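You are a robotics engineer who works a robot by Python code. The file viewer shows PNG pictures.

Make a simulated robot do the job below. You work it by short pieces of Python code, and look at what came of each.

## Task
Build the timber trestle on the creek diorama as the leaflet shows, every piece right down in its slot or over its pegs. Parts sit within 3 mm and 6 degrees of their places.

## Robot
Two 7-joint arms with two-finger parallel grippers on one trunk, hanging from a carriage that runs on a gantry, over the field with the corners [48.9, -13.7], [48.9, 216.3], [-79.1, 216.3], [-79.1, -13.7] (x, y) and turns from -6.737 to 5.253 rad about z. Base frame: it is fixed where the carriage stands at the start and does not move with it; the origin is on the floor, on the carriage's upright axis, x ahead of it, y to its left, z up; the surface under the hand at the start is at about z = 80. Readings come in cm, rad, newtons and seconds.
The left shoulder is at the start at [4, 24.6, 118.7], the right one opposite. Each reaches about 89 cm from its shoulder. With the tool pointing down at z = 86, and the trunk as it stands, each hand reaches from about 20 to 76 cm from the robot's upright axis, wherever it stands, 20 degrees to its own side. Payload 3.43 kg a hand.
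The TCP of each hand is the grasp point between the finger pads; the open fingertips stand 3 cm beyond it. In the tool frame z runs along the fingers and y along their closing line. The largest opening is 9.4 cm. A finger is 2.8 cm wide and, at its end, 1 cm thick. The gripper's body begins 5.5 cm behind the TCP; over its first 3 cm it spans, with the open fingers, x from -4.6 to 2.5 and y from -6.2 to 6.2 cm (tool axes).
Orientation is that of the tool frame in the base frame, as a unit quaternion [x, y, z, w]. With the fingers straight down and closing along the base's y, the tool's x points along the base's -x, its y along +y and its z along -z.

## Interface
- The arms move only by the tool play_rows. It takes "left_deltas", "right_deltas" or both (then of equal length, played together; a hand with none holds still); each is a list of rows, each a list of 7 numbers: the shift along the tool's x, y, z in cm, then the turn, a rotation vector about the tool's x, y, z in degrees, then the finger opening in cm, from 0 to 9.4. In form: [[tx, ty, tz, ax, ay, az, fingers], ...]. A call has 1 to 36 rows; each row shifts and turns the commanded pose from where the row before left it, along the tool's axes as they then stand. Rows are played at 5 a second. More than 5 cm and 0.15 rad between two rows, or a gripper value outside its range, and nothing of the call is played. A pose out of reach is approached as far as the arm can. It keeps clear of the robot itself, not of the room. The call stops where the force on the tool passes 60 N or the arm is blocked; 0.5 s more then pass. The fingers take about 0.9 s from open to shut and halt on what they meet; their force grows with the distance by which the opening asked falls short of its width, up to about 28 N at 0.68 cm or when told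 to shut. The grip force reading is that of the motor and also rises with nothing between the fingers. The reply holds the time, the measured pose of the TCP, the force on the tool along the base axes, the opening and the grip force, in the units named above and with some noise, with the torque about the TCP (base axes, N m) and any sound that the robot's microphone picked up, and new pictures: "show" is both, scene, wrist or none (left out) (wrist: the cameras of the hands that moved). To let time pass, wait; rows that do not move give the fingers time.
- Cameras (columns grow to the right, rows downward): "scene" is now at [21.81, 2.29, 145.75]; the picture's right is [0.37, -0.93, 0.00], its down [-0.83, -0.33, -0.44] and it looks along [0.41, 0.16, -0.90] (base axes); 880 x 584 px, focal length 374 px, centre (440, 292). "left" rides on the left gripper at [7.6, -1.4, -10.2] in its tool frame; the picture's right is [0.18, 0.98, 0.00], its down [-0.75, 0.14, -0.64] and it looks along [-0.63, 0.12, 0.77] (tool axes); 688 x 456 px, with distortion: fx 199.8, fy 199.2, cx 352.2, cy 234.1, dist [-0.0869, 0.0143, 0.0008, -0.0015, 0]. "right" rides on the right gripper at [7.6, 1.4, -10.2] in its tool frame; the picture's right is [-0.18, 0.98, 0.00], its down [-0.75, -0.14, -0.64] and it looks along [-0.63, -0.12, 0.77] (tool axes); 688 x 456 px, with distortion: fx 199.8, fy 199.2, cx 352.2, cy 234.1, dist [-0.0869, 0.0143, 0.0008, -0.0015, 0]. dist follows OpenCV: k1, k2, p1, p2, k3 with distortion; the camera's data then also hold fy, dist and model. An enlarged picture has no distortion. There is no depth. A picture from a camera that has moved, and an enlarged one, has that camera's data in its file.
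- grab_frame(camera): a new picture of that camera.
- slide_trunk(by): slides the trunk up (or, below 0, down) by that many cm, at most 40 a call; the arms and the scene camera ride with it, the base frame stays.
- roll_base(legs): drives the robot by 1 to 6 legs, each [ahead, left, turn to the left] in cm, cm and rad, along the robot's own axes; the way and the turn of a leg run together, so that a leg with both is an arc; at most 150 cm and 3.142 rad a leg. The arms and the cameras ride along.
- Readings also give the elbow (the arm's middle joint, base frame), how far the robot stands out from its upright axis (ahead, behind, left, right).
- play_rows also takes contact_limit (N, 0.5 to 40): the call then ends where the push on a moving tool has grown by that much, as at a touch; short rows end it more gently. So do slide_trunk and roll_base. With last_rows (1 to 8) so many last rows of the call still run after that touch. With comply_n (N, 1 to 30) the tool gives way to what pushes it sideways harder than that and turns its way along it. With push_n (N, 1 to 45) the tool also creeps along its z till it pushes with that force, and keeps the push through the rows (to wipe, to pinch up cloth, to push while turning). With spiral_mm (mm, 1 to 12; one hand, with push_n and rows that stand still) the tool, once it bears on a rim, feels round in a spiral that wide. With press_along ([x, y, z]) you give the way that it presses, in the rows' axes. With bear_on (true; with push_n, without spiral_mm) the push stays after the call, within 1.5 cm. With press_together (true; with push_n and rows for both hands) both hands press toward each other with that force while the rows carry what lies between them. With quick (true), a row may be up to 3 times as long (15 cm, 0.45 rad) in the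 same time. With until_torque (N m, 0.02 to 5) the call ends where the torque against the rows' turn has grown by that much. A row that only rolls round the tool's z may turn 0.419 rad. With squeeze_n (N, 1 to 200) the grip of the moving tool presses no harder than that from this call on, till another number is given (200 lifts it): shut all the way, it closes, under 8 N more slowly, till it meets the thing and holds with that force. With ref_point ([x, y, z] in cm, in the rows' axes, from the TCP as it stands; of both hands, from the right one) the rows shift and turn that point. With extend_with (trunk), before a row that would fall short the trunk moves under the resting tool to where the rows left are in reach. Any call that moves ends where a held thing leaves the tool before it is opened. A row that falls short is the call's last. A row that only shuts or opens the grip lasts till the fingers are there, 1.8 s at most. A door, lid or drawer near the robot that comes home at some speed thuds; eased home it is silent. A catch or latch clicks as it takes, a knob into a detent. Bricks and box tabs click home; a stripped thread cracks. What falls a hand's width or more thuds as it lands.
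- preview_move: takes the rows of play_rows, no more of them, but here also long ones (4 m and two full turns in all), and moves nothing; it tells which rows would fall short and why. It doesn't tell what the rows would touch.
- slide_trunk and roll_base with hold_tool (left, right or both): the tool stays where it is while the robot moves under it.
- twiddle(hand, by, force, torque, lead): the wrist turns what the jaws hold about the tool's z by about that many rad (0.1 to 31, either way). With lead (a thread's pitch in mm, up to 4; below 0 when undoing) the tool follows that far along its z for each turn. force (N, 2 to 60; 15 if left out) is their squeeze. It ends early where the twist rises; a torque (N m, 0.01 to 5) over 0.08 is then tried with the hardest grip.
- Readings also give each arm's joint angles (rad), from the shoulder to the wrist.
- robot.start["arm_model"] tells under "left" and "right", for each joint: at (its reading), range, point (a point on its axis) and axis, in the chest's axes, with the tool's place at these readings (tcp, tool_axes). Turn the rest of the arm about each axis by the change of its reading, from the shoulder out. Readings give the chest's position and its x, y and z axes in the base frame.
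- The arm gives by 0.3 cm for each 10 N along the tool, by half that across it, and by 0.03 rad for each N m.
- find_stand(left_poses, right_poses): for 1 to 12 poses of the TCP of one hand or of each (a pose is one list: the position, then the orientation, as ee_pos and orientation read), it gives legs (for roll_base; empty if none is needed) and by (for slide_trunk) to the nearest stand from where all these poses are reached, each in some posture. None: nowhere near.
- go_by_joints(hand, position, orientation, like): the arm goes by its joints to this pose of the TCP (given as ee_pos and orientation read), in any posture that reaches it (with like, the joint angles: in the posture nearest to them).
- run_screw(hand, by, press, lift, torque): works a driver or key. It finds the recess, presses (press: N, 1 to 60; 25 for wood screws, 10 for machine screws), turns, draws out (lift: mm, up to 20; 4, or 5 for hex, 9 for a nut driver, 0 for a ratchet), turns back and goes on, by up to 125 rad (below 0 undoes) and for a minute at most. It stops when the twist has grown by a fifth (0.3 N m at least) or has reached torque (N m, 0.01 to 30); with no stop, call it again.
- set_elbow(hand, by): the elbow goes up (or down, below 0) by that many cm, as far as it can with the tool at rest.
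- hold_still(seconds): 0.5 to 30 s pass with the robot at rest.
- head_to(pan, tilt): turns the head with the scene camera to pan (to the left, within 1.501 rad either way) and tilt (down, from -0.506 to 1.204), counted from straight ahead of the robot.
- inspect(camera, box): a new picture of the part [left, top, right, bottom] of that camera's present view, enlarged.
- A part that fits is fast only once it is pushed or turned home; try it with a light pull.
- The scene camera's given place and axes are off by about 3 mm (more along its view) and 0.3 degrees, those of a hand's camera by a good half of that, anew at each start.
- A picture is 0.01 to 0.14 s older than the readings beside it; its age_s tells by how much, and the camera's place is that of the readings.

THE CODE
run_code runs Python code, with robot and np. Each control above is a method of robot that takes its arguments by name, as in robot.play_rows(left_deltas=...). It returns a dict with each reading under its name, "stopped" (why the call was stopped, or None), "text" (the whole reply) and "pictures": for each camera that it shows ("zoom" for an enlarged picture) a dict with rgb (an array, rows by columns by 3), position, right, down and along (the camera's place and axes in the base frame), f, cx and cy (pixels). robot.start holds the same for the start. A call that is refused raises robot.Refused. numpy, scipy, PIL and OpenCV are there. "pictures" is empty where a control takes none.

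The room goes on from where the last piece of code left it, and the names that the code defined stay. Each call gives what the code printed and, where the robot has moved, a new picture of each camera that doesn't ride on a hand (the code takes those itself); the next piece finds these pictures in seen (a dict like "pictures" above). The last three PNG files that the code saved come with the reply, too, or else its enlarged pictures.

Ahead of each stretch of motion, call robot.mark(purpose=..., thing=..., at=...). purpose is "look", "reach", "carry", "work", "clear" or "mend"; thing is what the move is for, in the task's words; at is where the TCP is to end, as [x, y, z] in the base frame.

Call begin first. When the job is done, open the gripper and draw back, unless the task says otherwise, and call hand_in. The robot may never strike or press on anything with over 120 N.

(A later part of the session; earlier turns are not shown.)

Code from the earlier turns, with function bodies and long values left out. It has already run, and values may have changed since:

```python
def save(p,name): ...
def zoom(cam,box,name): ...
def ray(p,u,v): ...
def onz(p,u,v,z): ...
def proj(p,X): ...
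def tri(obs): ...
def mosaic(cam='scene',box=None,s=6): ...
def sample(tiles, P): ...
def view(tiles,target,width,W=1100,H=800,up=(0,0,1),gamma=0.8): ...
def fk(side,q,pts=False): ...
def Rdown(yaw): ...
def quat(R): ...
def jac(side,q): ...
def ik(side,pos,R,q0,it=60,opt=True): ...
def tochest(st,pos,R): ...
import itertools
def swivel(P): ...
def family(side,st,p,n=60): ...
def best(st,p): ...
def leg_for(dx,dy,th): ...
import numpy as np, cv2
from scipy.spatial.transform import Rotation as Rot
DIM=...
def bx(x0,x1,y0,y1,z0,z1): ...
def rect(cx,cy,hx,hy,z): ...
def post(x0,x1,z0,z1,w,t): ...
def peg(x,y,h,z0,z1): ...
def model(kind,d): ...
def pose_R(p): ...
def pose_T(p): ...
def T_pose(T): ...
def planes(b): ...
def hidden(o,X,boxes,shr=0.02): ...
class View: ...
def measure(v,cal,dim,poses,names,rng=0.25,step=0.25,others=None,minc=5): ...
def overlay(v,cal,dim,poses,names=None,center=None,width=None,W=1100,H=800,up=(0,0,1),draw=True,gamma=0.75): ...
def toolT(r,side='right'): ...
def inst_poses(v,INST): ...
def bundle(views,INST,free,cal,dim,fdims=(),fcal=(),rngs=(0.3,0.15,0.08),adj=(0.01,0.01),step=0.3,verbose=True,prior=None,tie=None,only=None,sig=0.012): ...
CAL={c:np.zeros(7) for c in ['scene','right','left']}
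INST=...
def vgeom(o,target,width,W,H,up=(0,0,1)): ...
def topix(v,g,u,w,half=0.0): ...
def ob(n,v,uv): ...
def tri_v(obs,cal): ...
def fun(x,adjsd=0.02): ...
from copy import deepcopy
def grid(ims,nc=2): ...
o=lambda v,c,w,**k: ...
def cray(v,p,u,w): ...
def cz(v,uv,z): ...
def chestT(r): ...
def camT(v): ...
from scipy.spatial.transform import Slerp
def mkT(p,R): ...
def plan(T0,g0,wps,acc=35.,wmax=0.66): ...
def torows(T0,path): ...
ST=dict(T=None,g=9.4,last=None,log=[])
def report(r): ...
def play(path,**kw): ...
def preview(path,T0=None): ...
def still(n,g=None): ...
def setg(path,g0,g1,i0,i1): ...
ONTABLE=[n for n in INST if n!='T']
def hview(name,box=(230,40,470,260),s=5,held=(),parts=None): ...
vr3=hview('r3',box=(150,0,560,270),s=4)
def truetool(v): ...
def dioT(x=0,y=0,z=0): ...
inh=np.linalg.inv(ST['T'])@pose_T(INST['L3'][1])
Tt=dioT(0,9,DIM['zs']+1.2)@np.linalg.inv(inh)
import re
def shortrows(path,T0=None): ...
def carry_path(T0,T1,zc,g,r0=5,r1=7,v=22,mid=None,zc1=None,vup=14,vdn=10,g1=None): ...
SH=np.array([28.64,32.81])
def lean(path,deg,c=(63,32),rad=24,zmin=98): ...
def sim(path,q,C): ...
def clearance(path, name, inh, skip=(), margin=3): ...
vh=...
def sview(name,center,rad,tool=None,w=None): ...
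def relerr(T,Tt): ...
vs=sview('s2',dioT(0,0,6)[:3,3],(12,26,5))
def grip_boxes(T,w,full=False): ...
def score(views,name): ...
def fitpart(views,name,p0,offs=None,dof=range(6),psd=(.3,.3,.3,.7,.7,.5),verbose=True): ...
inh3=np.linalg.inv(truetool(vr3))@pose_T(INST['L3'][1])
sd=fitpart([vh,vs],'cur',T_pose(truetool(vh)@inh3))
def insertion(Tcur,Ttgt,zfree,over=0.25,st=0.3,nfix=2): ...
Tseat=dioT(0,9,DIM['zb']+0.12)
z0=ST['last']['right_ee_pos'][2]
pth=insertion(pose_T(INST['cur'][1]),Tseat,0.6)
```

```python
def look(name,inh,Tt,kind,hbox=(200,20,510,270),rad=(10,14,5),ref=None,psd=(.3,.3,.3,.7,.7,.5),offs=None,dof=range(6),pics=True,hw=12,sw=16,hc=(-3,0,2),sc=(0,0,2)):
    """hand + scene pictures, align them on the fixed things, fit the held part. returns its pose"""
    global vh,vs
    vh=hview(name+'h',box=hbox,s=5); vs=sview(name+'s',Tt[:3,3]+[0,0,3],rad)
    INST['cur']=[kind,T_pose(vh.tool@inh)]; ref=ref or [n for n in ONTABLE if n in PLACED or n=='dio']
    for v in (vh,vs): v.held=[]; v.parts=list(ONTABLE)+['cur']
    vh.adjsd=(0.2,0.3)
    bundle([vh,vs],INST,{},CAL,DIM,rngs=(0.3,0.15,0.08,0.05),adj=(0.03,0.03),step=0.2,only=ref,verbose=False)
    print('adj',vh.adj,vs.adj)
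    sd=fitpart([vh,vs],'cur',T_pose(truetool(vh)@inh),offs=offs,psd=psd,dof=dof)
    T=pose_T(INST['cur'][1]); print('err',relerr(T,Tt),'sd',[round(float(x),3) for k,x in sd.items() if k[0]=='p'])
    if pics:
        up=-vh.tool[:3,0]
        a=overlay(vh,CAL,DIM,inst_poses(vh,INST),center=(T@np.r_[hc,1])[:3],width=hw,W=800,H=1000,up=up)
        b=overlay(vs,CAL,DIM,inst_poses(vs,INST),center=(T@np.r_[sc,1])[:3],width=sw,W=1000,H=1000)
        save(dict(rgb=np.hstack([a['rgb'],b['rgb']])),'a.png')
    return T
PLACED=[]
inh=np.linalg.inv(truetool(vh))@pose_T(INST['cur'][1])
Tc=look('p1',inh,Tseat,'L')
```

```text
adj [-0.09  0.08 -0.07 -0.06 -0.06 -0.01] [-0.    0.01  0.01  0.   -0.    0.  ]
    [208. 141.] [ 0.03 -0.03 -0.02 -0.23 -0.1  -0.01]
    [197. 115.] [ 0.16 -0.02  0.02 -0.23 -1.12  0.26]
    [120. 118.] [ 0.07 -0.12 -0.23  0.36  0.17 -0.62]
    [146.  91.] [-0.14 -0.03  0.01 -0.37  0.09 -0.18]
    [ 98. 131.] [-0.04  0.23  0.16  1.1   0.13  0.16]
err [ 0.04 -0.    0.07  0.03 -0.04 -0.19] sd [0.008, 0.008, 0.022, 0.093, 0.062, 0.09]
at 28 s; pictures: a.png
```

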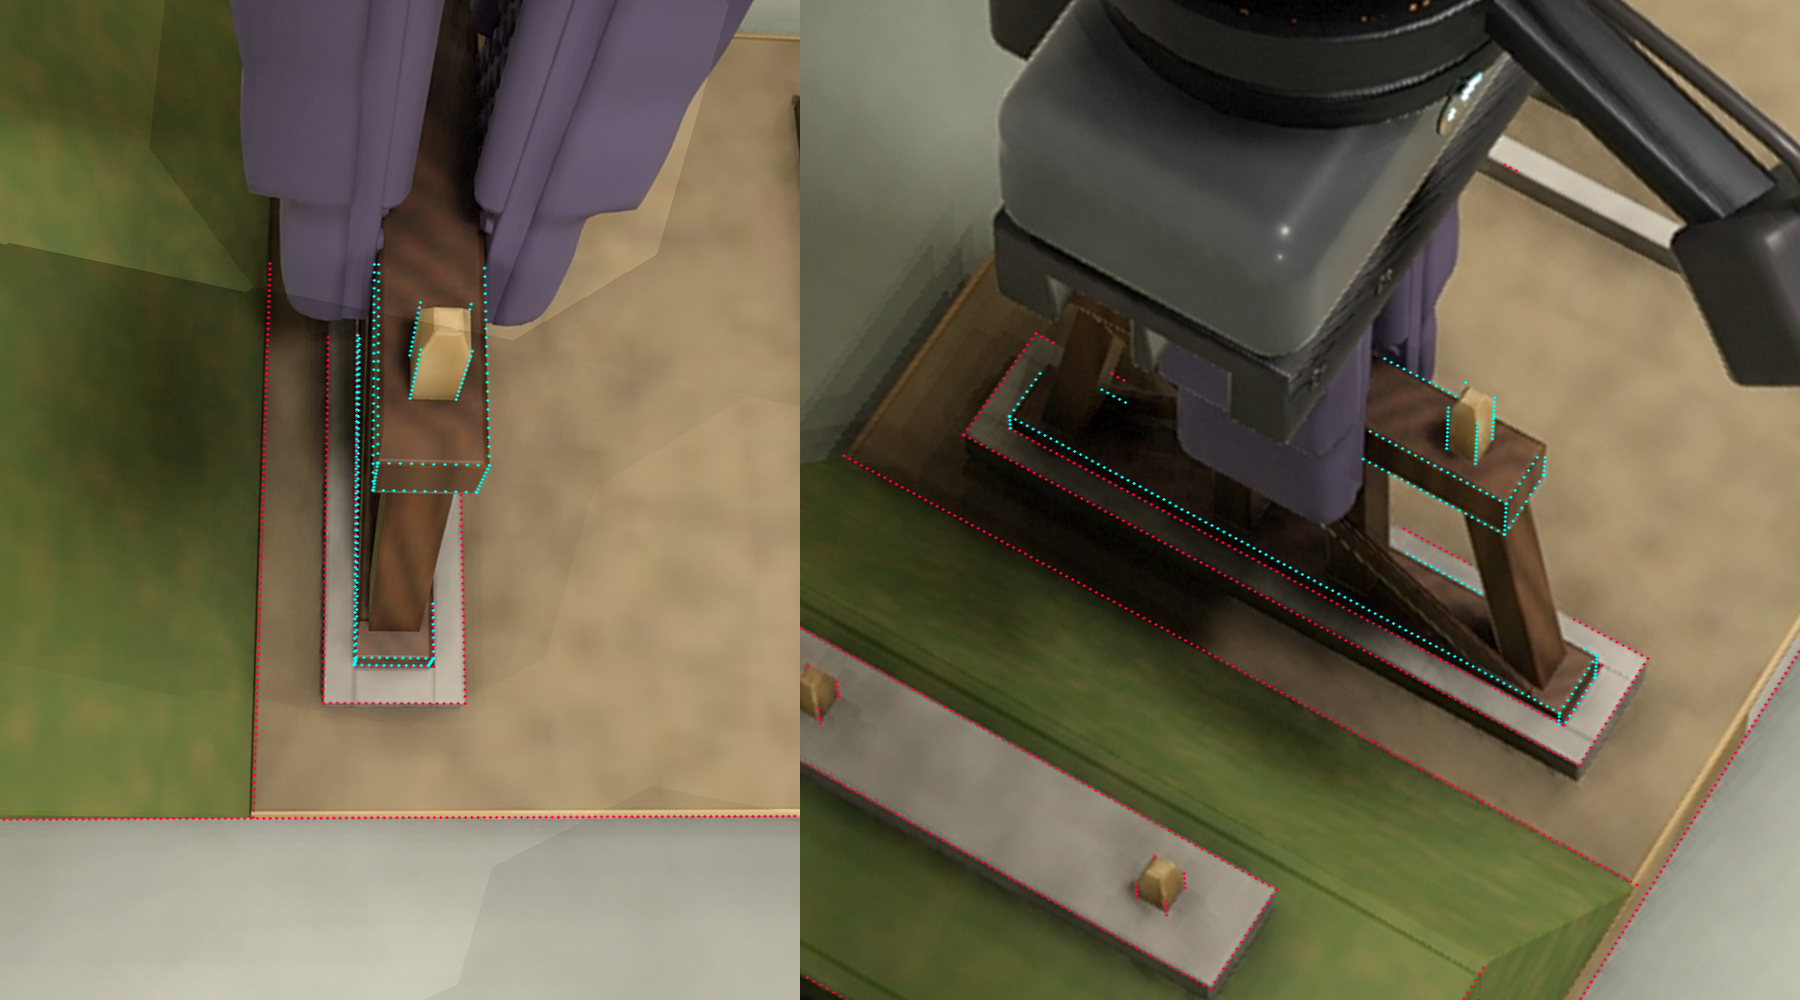

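```python
def resync(path,r,T0):
    m=re.search(r'row (\d+)',r['stopped']); i=int(m.group(1))-1 if m else len(path)-1
    p=np.array(r['right_ee_pos']); best=None; Ts=[T0]+[T for T,g in path]
    for j in range(max(0,i-3),i+1):
        a,b=Ts[j][:3,3],Ts[j+1][:3,3]; d=b-a
        if d@d<1e-9: continue
        t=np.clip((p-a)@d/(d@d),0,1); c=a+t*d; e=np.linalg.norm(p-c)
        if best is None or e<best[0]: best=(e,mkT(c,Ts[j+1][:3,:3]))
    return best[1] if best else toolT(r)
def play(path,**kw):
    T0=ST['T']; rows=torows(T0,path); assert len(rows)<=36,len(rows)
    r=robot.play_rows(right_deltas=rows,**kw); ST['T']=path[-1][0]; ST['g']=path[-1][1]; ST['last']=r; ST['log'].append(r)
    if r['stopped']: ST['T']=resync(path,r,T0) if "row's line" in r['stopped'] else toolT(r)
    report(r); return r
ST['T']=resync(pth,ST['last'],pth[0][0]); print(ST['T'][:3,3])
def place(name,T):
    INST[name][1]=T_pose(T); PLACED.append(name)
    if name not in ONTABLE: ONTABLE.append(name)
TRAY=deepcopy(INST)
place('L3',Tc)
def graspT(name,dz,yawoff=0,off=(0,0)):
    p=INST[name][1]; T=pose_T(p); return mkT((T@[off[0],off[1],dz,1])[:3],Rdown(p[3]+yawoff))
def reach_path(Tg,g,zc,zc1=None,mid=None,r0=4,r1=4,v=24,vup=14,vdn=9):
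    return carry_path(ST['T'],Tg,zc=zc,g=g,r0=r0,r1=r1,v=v,mid=mid,zc1=zc1,vup=vup,vdn=vdn)
Tg=graspT('L2',DIM['LH']+1.2)
pth=reach_path(Tg,3.4,99,97.5); print(np.array([T[:3,3] for T,g in pth])); preview(pth)
```

```text
[51.65 10.38 89.69]
[[51.65 10.38 90.38]
 [51.65 10.38 92.44]
 [51.65 10.38 95.22]
 [51.98 11.04 97.67]
 [52.89 12.87 98.82]
 [54.49 16.08 98.84]
 [56.57 20.27 98.73]
 [58.69 24.53 98.61]
 [60.81 28.78 98.49]
 [62.93 33.04 98.38]
 [65.04 37.3  98.26]
 [67.16 41.56 98.14]
 [69.28 45.82 98.03]
 [71.4  50.08 97.91]
 [73.52 54.34 97.79]
 [75.63 58.58 97.68]
 [77.36 62.06 97.55]
 [78.37 64.09 96.57]
 [78.76 64.86 95.03]
 [78.84 65.03 93.26]
 [78.84 65.03 91.48]
 [78.84 65.03 89.76]
 [78.84 65.03 89.07]]
23 rows: right hand would fall short: row 23 (row 23: the arm is stretched; short by 0.6 cm and 0.0 rad; the last pose is in reach with the trunk moved by -15.0 cm; with extend_with the robot looks for a place from which the rows are in reach)
at 28 s; pictures: scene
```

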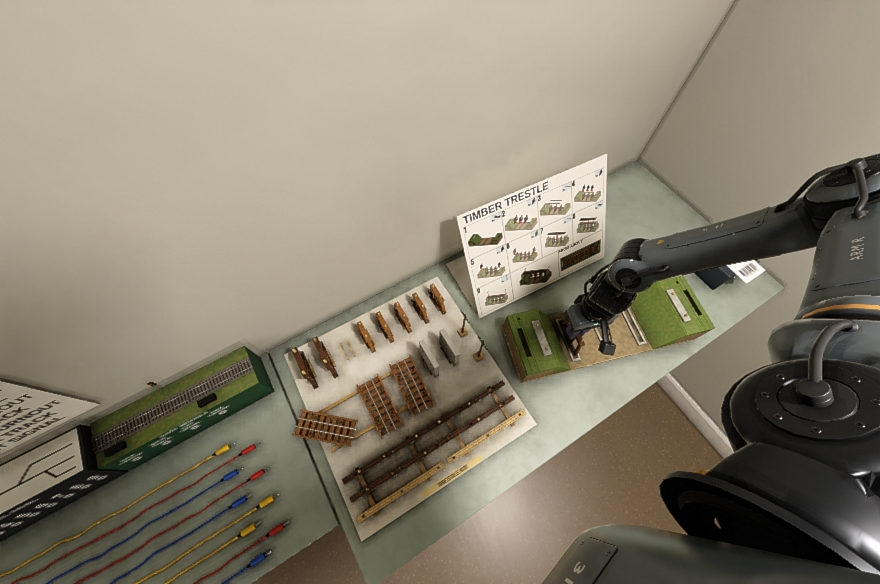

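```python
def L3(x): return [float(round(a,2)) for a in x]
robot.mark(purpose='clear',thing='first lower bent',at=L3(ST['T'][:3,3]+[0,0,9]))
r=play(still(1,3.4))
robot.mark(purpose='reach',thing='second lower bent',at=L3(Tg[:3,3]))
p0=ST['T'][:3,3]
pth=plan(ST['T'],3.4,[dict(p=[p0[0],p0[1],99],r=4,v=14,R=ST['T'][:3,:3]),dict(p=[Tg[0,3],Tg[1,3]-9,97],R=Tg[:3,:3],v=24)])
s_,t_=shortrows(pth); print(s_)
def roll(dx,dy,dth=0.):
    C0=chestT(ST['last']); d=C0[:3,:3].T@[dx,dy,0]
    r=robot.roll_base(legs=[leg_for(float(d[0]),float(d[1]),dth)]); C1=chestT(r)
    ST['T']=C1@np.linalg.inv(C0)@ST['T']; ST['last']=r; print(C1[:3,3],np.arctan2(C1[1,0],C1[0,0])); report(r)
    SH[:]=(C1@[4,-24.62,0,1])[:2]; return r
if not s_:
    r=play(pth); r=roll(0,9)
```

```text
t=29.1 stop=None pos=[51.69 10.3  89.68] err=[ 0.04 -0.08 -0.01] rot=[ 0.05 -0.1   0.02] F=[0.5 0.5 0. ] M=[-0.02  0.04 -0.02] w=3.40 gf=0.0 q=[ 0.68  1.47 -1.72  1.75 -0.54 -0.23  2.24]
   | right_mean force: [0.2, -0.28, 0.16]
   | right joints allow a turn about the tool's z of: [0.698, -5.236]
[]
t=33.1 stop=None pos=[78.84 55.99 96.66] err=[ 0.   -0.04 -0.34] rot=[-0.23  0.    0.24] F=[-1.3  0.6  0. ] M=[0.   0.01 0.01] w=3.40 gf=0.1 q=[ 1.18  0.15 -1.55  0.74 -1.25 -0.23  2.33]
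   | right joints allow a turn about the tool's z of: [3.665, -5.934]
[ 19.48  64.98 145.61] 0.2067700400719822
t=34.4 stop=None pos=[78.68 65.03 96.76] err=[-0.05 -0.01 -0.15] rot=[-0.23 -0.11  0.12] F=[ 0.3 -0.2 -0.4] M=[ 0.02 -0.03  0.02] w=3.40 gf=0.0 q=[ 1.18  0.16 -1.55  0.75 -1.25 -0.23  2.34]
at 34 s; pictures: scene
```

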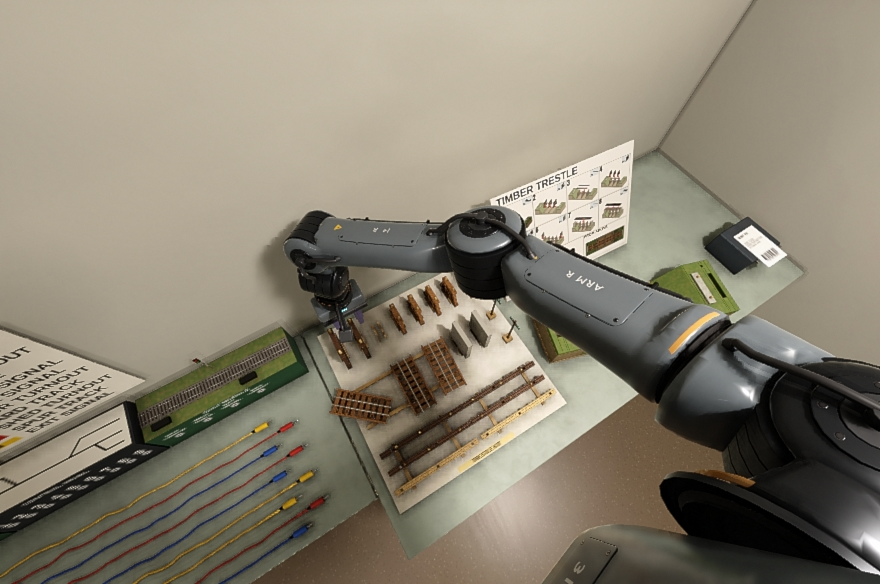

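```python
p0=ST['T'][:3,3]
pth=plan(ST['T'],3.4,[dict(p=[Tg[0,3],Tg[1,3],94],R=Tg[:3,:3],r=1.5,v=10),dict(p=Tg[:3,3]+[0,0,0.1],v=9)])
s_,t_=shortrows(pth); print(s_,t_[:200])
if not s_:
    r=play(pth)
    def precheck(name,box=(230,60,480,260)):
        v=hview('g'+name,box=box,s=4); v.adjsd=(0.25,0.3)
        bundle([v],INST,{},CAL,DIM,rngs=(0.3,0.15,0.08,0.05),adj=(0.03,0.03),step=0.2,verbose=True)
        inh=np.linalg.inv(truetool(v))@pose_T(INST[name][1]); print('adj',v.adj,'in tool',inh[:3,3],np.degrees(Rot.from_matrix(inh[:3,:3]@np.diag([-1,1,-1])).as_rotvec())); return v,inh
    vg,inh=precheck('L2')
    save(overlay(vg,CAL,DIM,inst_poses(vg,INST),center=Tg[:3,3]-[2,0,3],width=16,W=900,H=800,up=(1,0,0)),'a.png')
```

```text
[] every row is in reach
t=36.1 stop=None pos=[78.8  64.98 88.95] err=[-0.04 -0.05 -0.22] rot=[-0.11  0.    0.12] F=[-0.2 -0.6  0.5] M=[ 0.03 -0.03  0.03] w=3.40 gf=0.1 q=[ 1.11 -0.12 -2.01  0.25 -1.02  0.22  2.32]
   | right joints allow a turn about the tool's z of: [0.698, -5.76]
0.3 gL2:566/0.018
0.15 gL2:572/0.013
0.08 gL2:569/0.010
0.05 gL2:541/0.008
adj [ 0.01 -0.   -0.14 -0.03 -0.09 -0.06] in tool [-0.27 -0.06  8.05] [ 0.07 -0.17  0.12]
at 36 s; pictures: scene, a.png
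```

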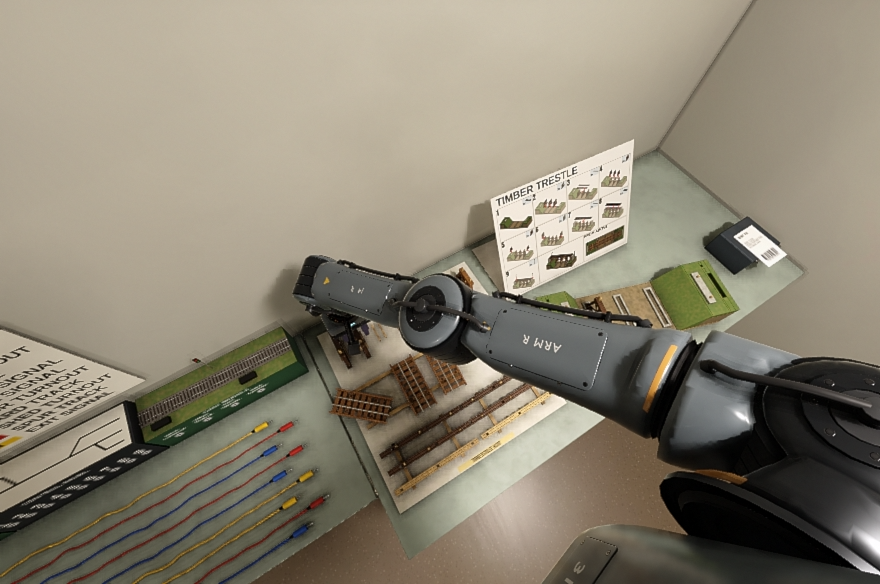

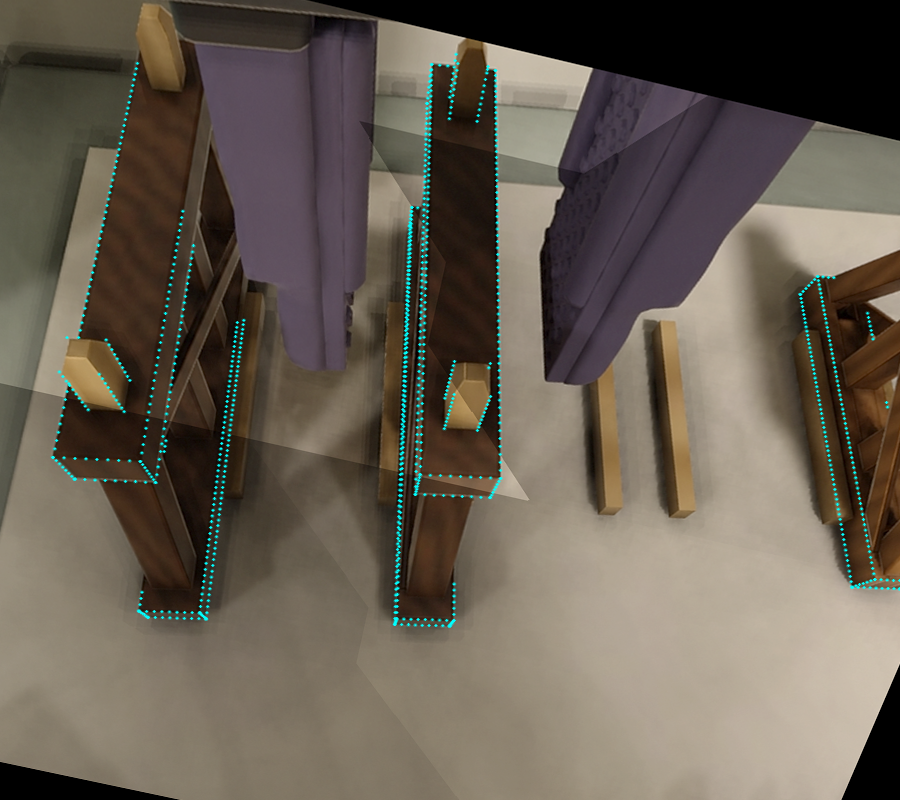

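```python
inh[1,3]=0
Tseat=dioT(0,0,DIM['zb']+0.18)
Tt=Tseat@mkT([0,0,1.6],np.eye(3))@np.linalg.inv(inh); Tt[:3,:3]=Rdown(INST['dio'][1][3])
pth=carry_path(ST['T'],Tt,g=0,zc=101,zc1=101,mid=[[64.2,32,103.3]],v=21,r0=4,r1=4)
print(clearance(pth,'L2',inh)); s_,t_=shortrows(pth); print(len(pth),s_,t_[:200])
if not s_:
    r=play(still(1,0.0))
    if 0.8<r['right_grip_width']<1.4:
        robot.mark(purpose='carry',thing='second lower bent',at=L3(Tt[:3,3]-[0,0,1.6]))
        r=play(pth); ONTABLE.remove('L2')
        Tc=look('p2',inh,Tseat,'L')
```

```text
4.0L1 4.0L1 4.0L1 4.0L1 4.6L1 6.2L1 6.4U1 5.4U1 5.5U1 5.0W1 4.3W1 4.4W1 3.7P2 2.2P1 2.2P1 3.9P1 5.3dio 4.2dio 4.1dio 3.4L3 3.3L3 4.6L3 6.7L3 7.1dio 5.1dio 3.1dio 1.3dio 0.7dio
28 [] every row is in reach
t=37.3 stop=None pos=[78.76 65.05 89.03] err=[-0.08  0.02 -0.14] rot=[-0.11  0.    0.12] F=[0.  0.3 0.3] M=[-0.02  0.    0.02] w=1.13 gf=17.8 q=[ 1.11 -0.13 -2.03  0.24 -1.02  0.24  2.33]
   | right_mean force: [0.31, -0.08, -0.03]
   | right joints allow a turn about the tool's z of: [0.698, -5.76]
t=43.4 stop=None pos=[49.02  2.   91.16] err=[ 0.21  0.1  -0.16] rot=[-0.08  0.24  0.18] F=[0.2 0.6 0.3] M=[0.02 0.02 0.02] w=1.13 gf=17.8 q=[ 0.91  1.58 -2.06  1.4  -0.43  0.16  2.  ]
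   | right joints allow a turn about the tool's z of: [0.873, -4.887]
adj [-0.13  0.09  0.14 -0.06 -0.15 -0.05] [-0.01  0.01 -0.01  0.    0.    0.  ]
    [210. 196.] [-0.12  0.02  0.06  0.01  0.14  0.03]
    [210. 194.] [-0.12  0.02  0.07  0.01  0.16  0.05]
    [158. 137.] [-0.09  0.02  0.05 -0.47  0.13 -0.44]
    [109. 183.] [-0.04 -0.13 -0.16  0.04  0.12 -0.3 ]
    [140. 134.] [ 0.05 -0.01  0.02  0.    0.64 -0.47]
err [ 0.12  0.07  1.57 -0.11  0.3   0.2 ] sd [0.008, 0.007, 0.013, 0.087, 0.058, 0.088]
at 43 s; pictures: scene, a.png
```

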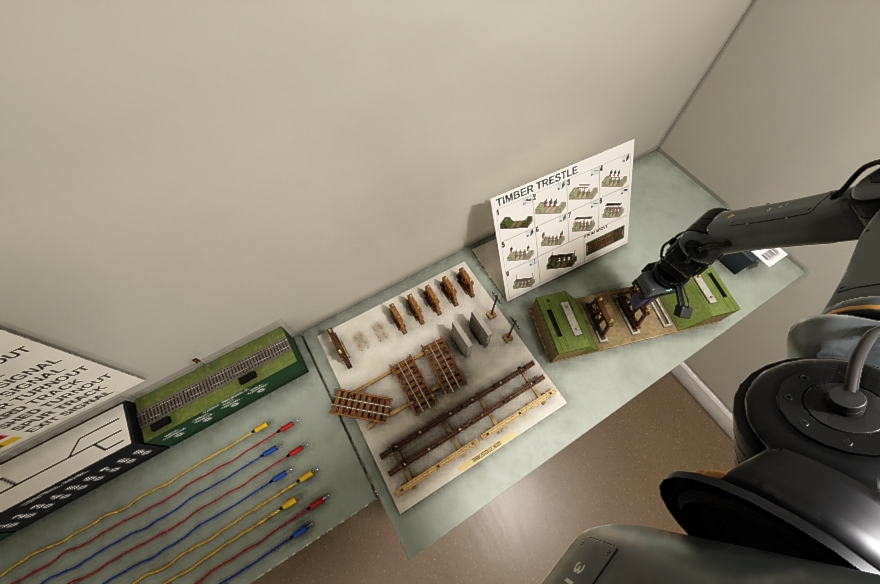

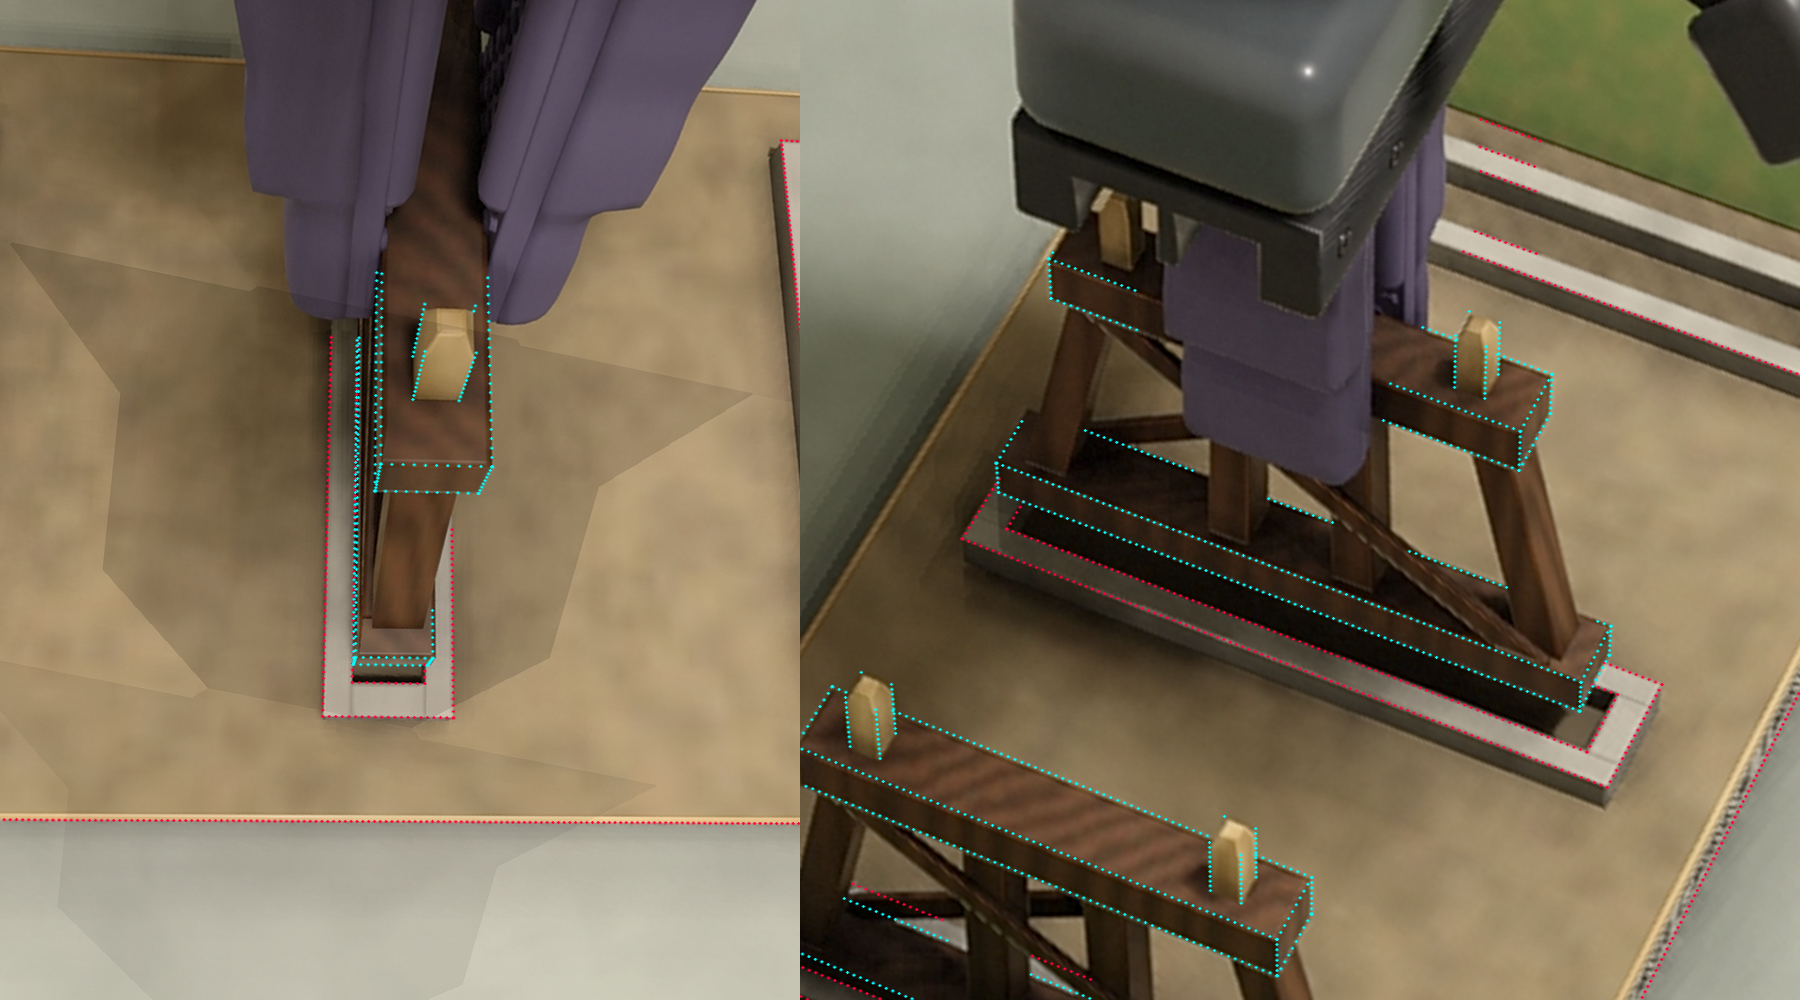

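```python
inh=np.linalg.inv(truetool(vh))@Tc
pth=insertion(Tc,Tseat,0.5)
r=play(pth,contact_limit=6)
Tc=look('p2b',inh,Tseat,'L')
```

```text
t=45.1 stop=stopped in row 6 (right hand): the force on the tool changed by as much as was asked; the commanded pose now lies on the row's line, as far along as the tool got pos=[48.75  1.92 90.35] err=[0.12 0.05 0.  ] rot=[-0.4   0.03  0.02] F=[-0.7 -0.2  0.2] M=[-0.03 -0.04  0.03] w=1.13 gf=18.3 q=[ 0.88  1.56 -2.07  1.39 -0.38  0.16  2.02]
   | right joints allow a turn about the tool's z of: [0.873, -4.887]
   | stopped in row 6 (right hand): the force on the tool changed by as much as was asked; the commanded pose now lies on the row's line, as far along as the tool got
adj [ 0.1   0.16 -0.01 -0.02 -0.   -0.01] [-0.    0.   -0.01  0.   -0.    0.  ]
    [233. 193.] [-0.02 -0.02 -0.05 -0.15  0.19  0.11]
    [211. 156.] [ 0.14 -0.   -0.01 -0.09 -0.9   0.43]
    [162. 135.] [-0.03  0.12  0.02  0.48  0.11  0.05]
    [158. 119.] [-0.14 -0.01 -0.03 -0.16  0.36 -0.01]
    [126. 139.] [ 0.03 -0.15 -0.13 -0.22  0.15 -0.92]
err [-0.11 -0.11  0.63 -0.37  0.03 -0.18] sd [0.008, 0.007, 0.014, 0.081, 0.055, 0.086]
at 45 s; pictures: scene, a.png
```

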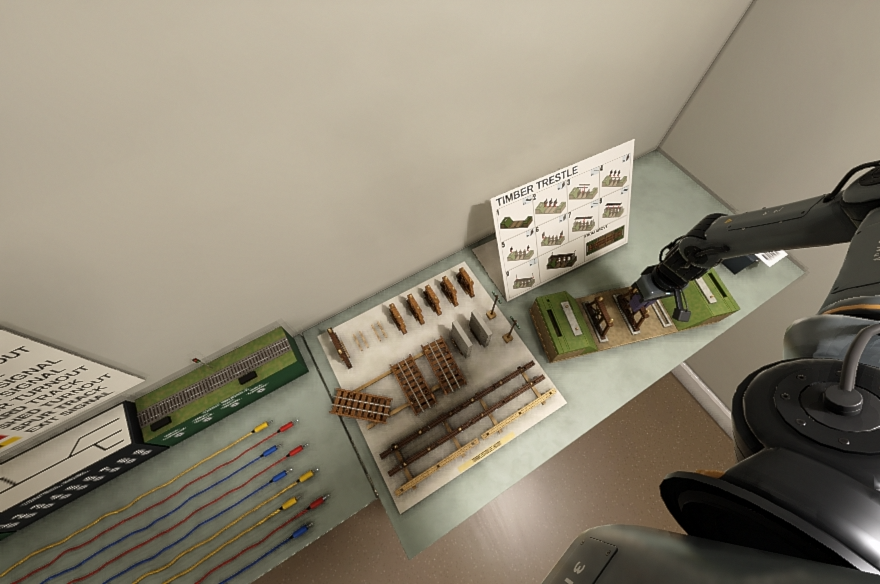

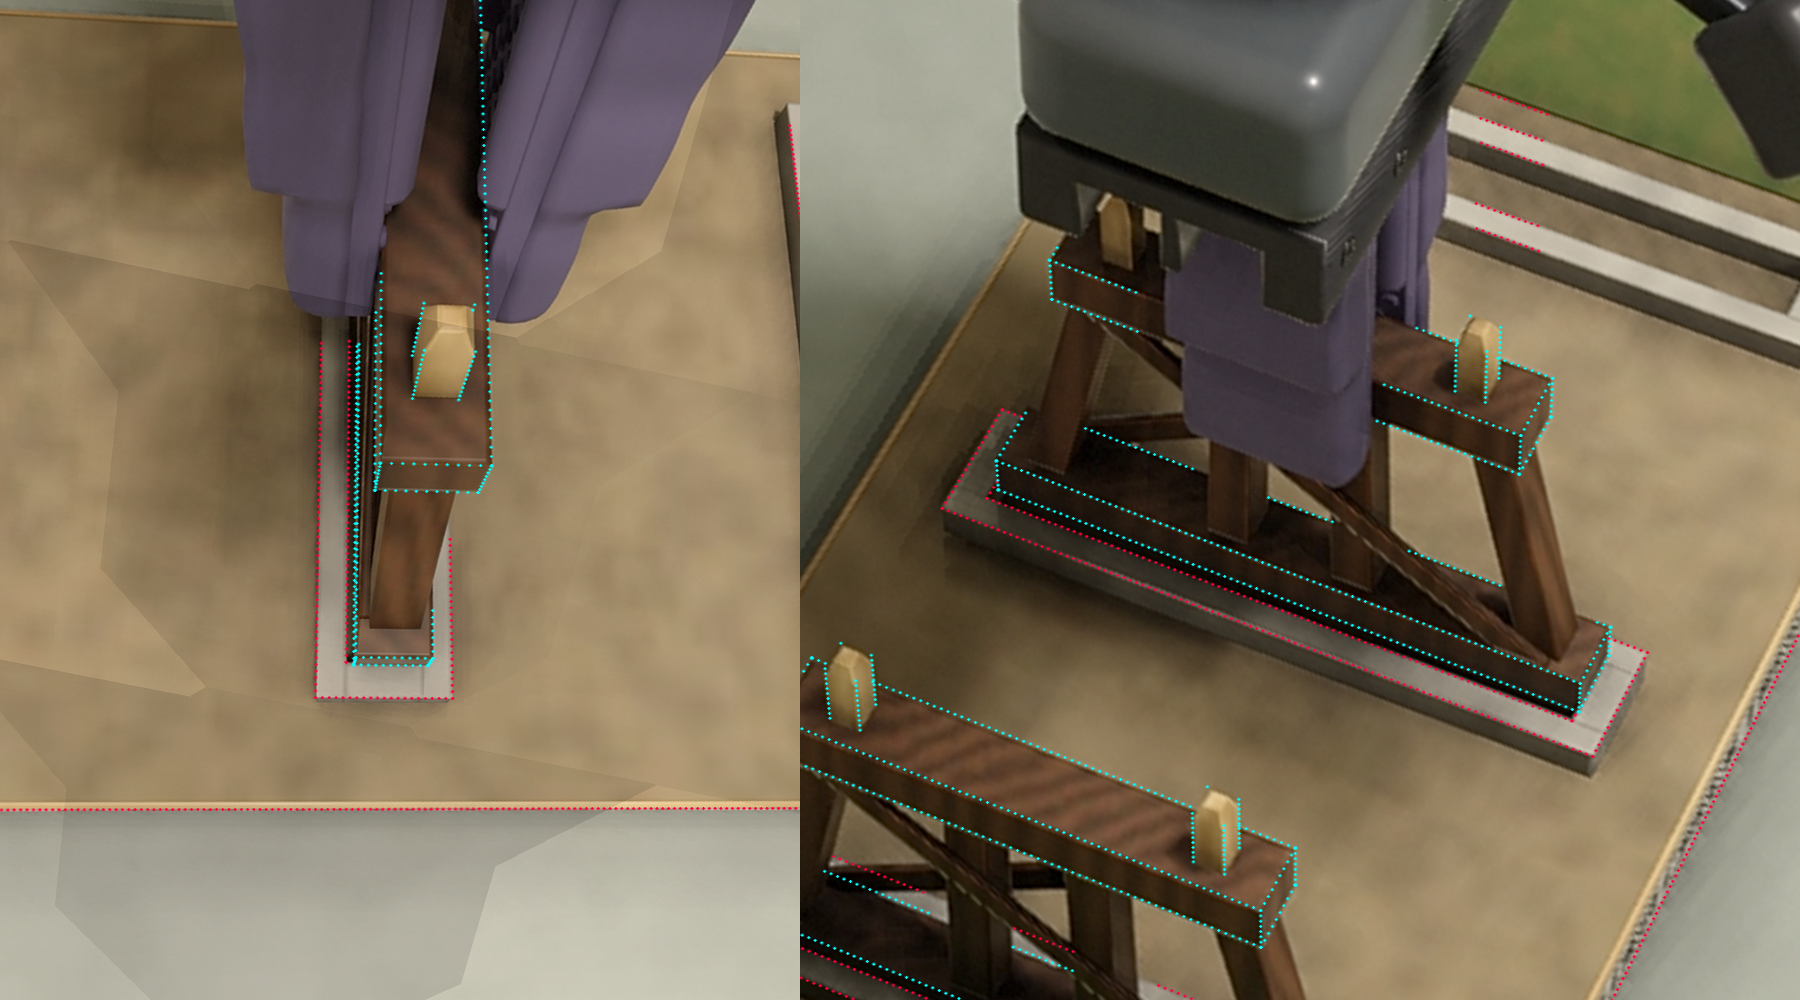

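```python
inh=np.linalg.inv(truetool(vh))@Tc
pth=insertion(Tc,Tseat,-0.03,nfix=2,st=0.2,over=0.3)
r=play(pth,contact_limit=10)
Tc=look('p2c',inh,Tseat,'L')
```

```text
t=46.7 stop=None pos=[48.94  1.77 89.68] err=[ 0.19 -0.12  0.26] rot=[ 0.03 -0.07 -0.05] F=[-0.2  1.1  4.8] M=[0.09 0.06 0.03] w=1.13 gf=17.7 q=[ 0.86  1.54 -2.08  1.36 -0.35  0.18  2.04]
   | right joints allow a turn about the tool's z of: [0.873, -5.061]
adj [-0.05  0.17  0.04 -0.12  0.05 -0.04] [-0.01  0.01 -0.01  0.01  0.    0.  ]
    [192. 150.] [ 0.03  0.02  0.02  0.18 -0.24 -0.  ]
    [191. 145.] [ 0.03  0.02  0.02  0.23 -0.15 -0.05]
    [186. 126.] [-0.06  0.   -0.01  0.25  0.48 -0.52]
    [113. 138.] [ 0.06 -0.13 -0.1  -0.37 -0.22 -0.26]
    [115. 122.] [ 0.09  0.11 -0.21  0.42 -0.59  0.59]
err [-0.01 -0.02 -0.02  0.51 -0.15 -0.13] sd [0.01, 0.008, 0.015, 0.093, 0.063, 0.103]
at 47 s; pictures: scene, a.png
```

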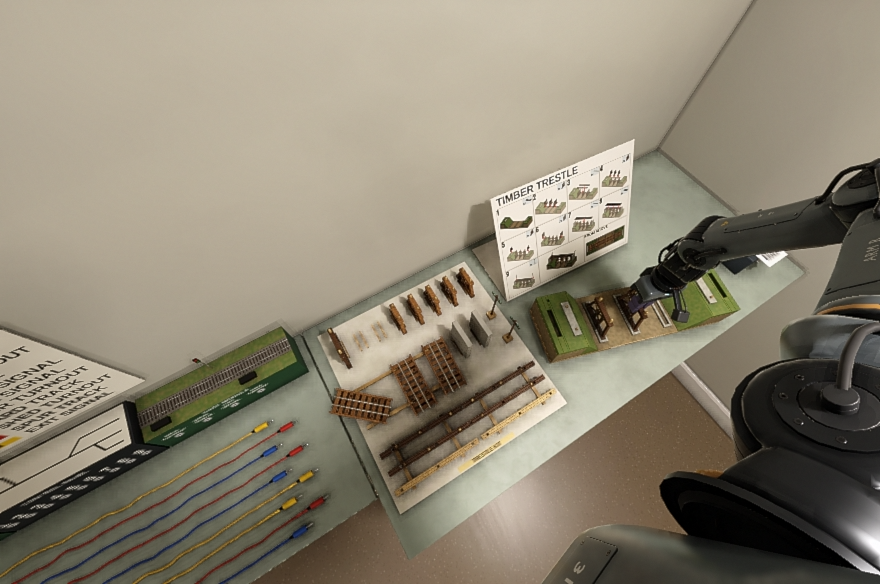

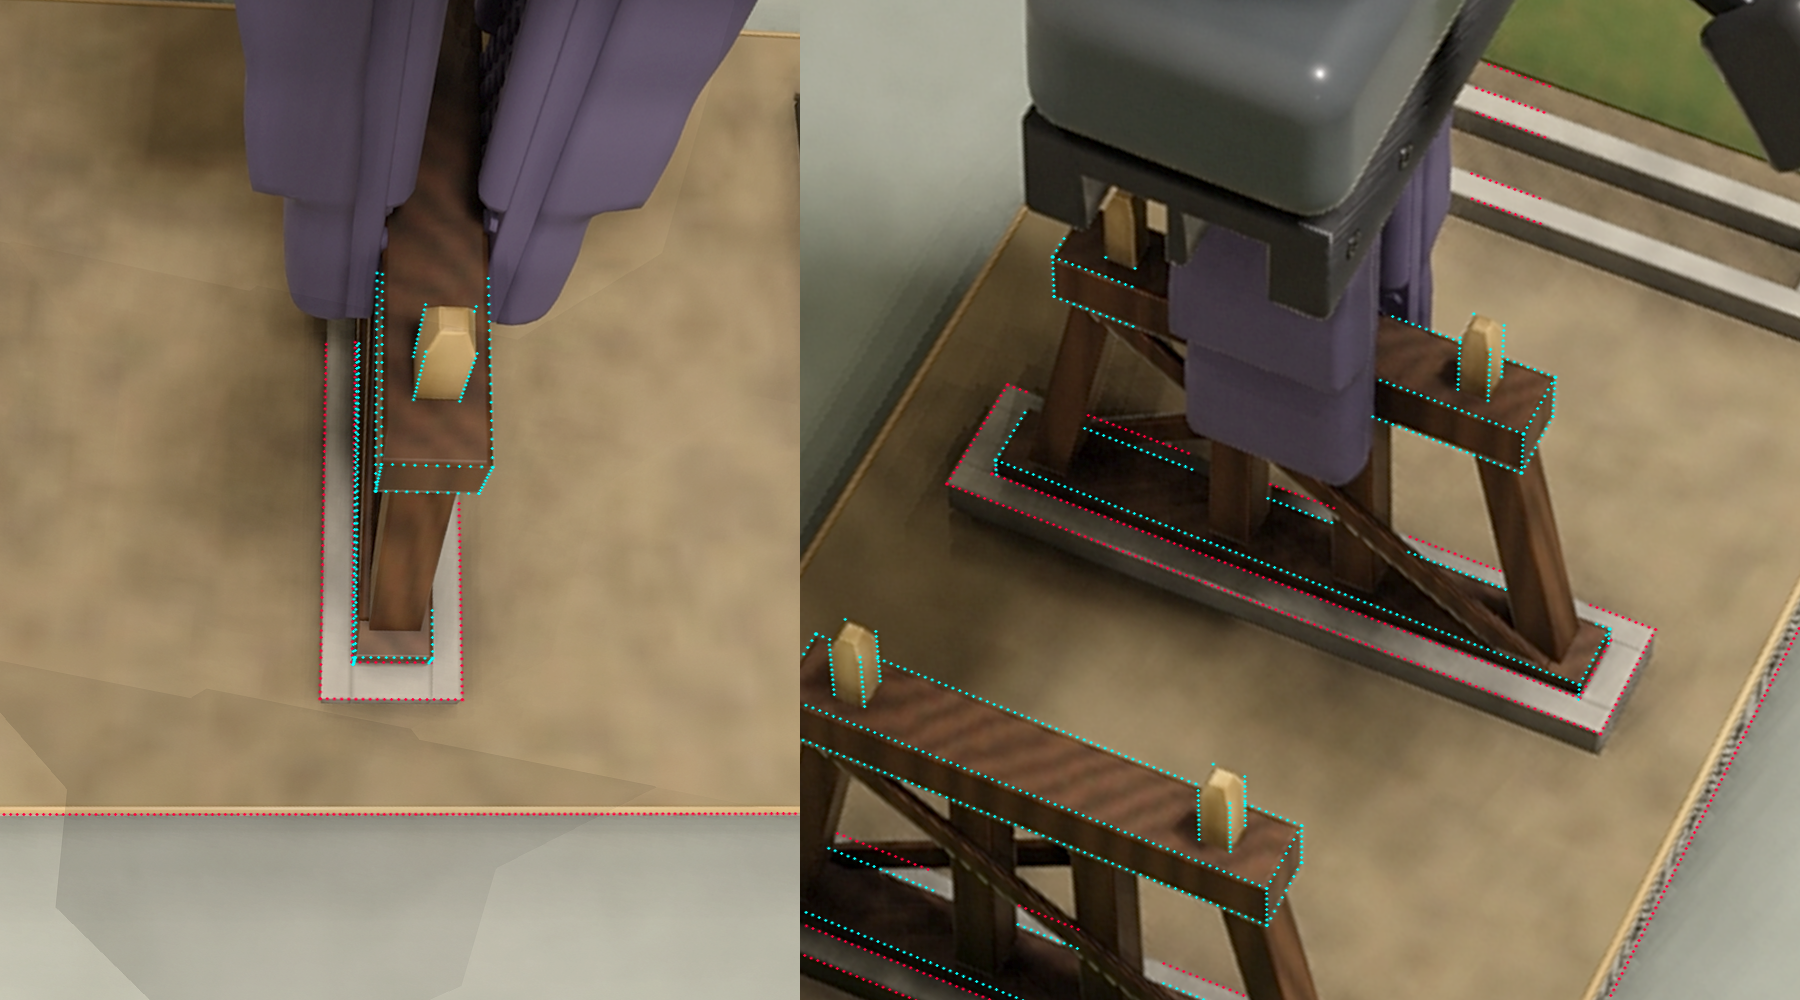

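```python
place('L2',Tc)
Tg=graspT('L1',DIM['LH']+1.25)
pth=reach_path(Tg,3.4,98.5,97.5); s_,t_=shortrows(pth); print(len(pth),t_[:300])
for dx in (1,2,3,4):
    T2=Tg.copy(); T2[0,3]-=dx; s_,t_=shortrows(reach_path(T2,3.4,98.5,97.5)); print(dx,t_[:100])
```

```text
26 every row is in reach
1 every row is in reach
2 every row is in reach
3 every row is in reach
4 every row is in reach
at 47 s; pictures: scene
```

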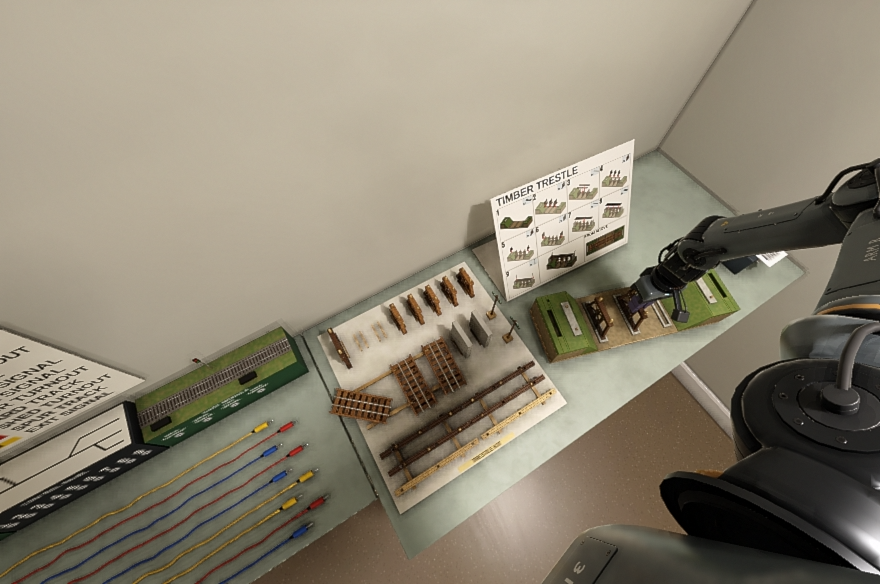

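```python
def release_and_reach(prev,nxt,pth,gopen):
    robot.mark(purpose='clear',thing=prev,at=L3(ST['T'][:3,3]+[0,0,6]))
    play(still(1,gopen))
    robot.mark(purpose='reach',thing=nxt,at=L3(pth[-1][0][:3,3]))
    return play(pth)
r=release_and_reach('second lower bent','third lower bent',pth,3.4)
vg,inh=precheck('L1')
save(overlay(vg,CAL,DIM,inst_poses(vg,INST),center=Tg[:3,3]-[2,0,3],width=16,W=900,H=800,up=(1,0,0)),'a.png')
```

```text
t=47.9 stop=None pos=[48.93  1.77 89.69] err=[ 0.18 -0.12  0.27] rot=[ 0.03 -0.07 -0.05] F=[ 0.2 -0.4  0.1] M=[ 0.01  0.02 -0.01] w=3.43 gf=0.1 q=[ 0.86  1.54 -2.08  1.36 -0.35  0.18  2.04]
   | right_mean force: [-0.01, 0.39, 0.16]
   | right joints allow a turn about the tool's z of: [0.873, -5.061]
t=54.7 stop=None pos=[78.74 70.06 89.06] err=[-0.16 -0.17 -0.07] rot=[-0.23  0.23  0.11] F=[0.4 0.6 0.4] M=[0. 0. 0.] w=3.43 gf=0.0 q=[ 0.95 -0.16 -0.56  0.14 -0.65 -0.95  1.23]
   | right joints allow a turn about the tool's z of: [1.745, -4.189]
0.3 gL1:256/0.024
0.15 gL1:252/0.013
0.08 gL1:251/0.009
0.05 gL1:247/0.006
adj [-0.03  0.14 -0.1   0.08 -0.11  0.01] in tool [-0.18  0.16  8.06] [-0.17 -0.18  0.17]
at 55 s; pictures: scene, a.png
```

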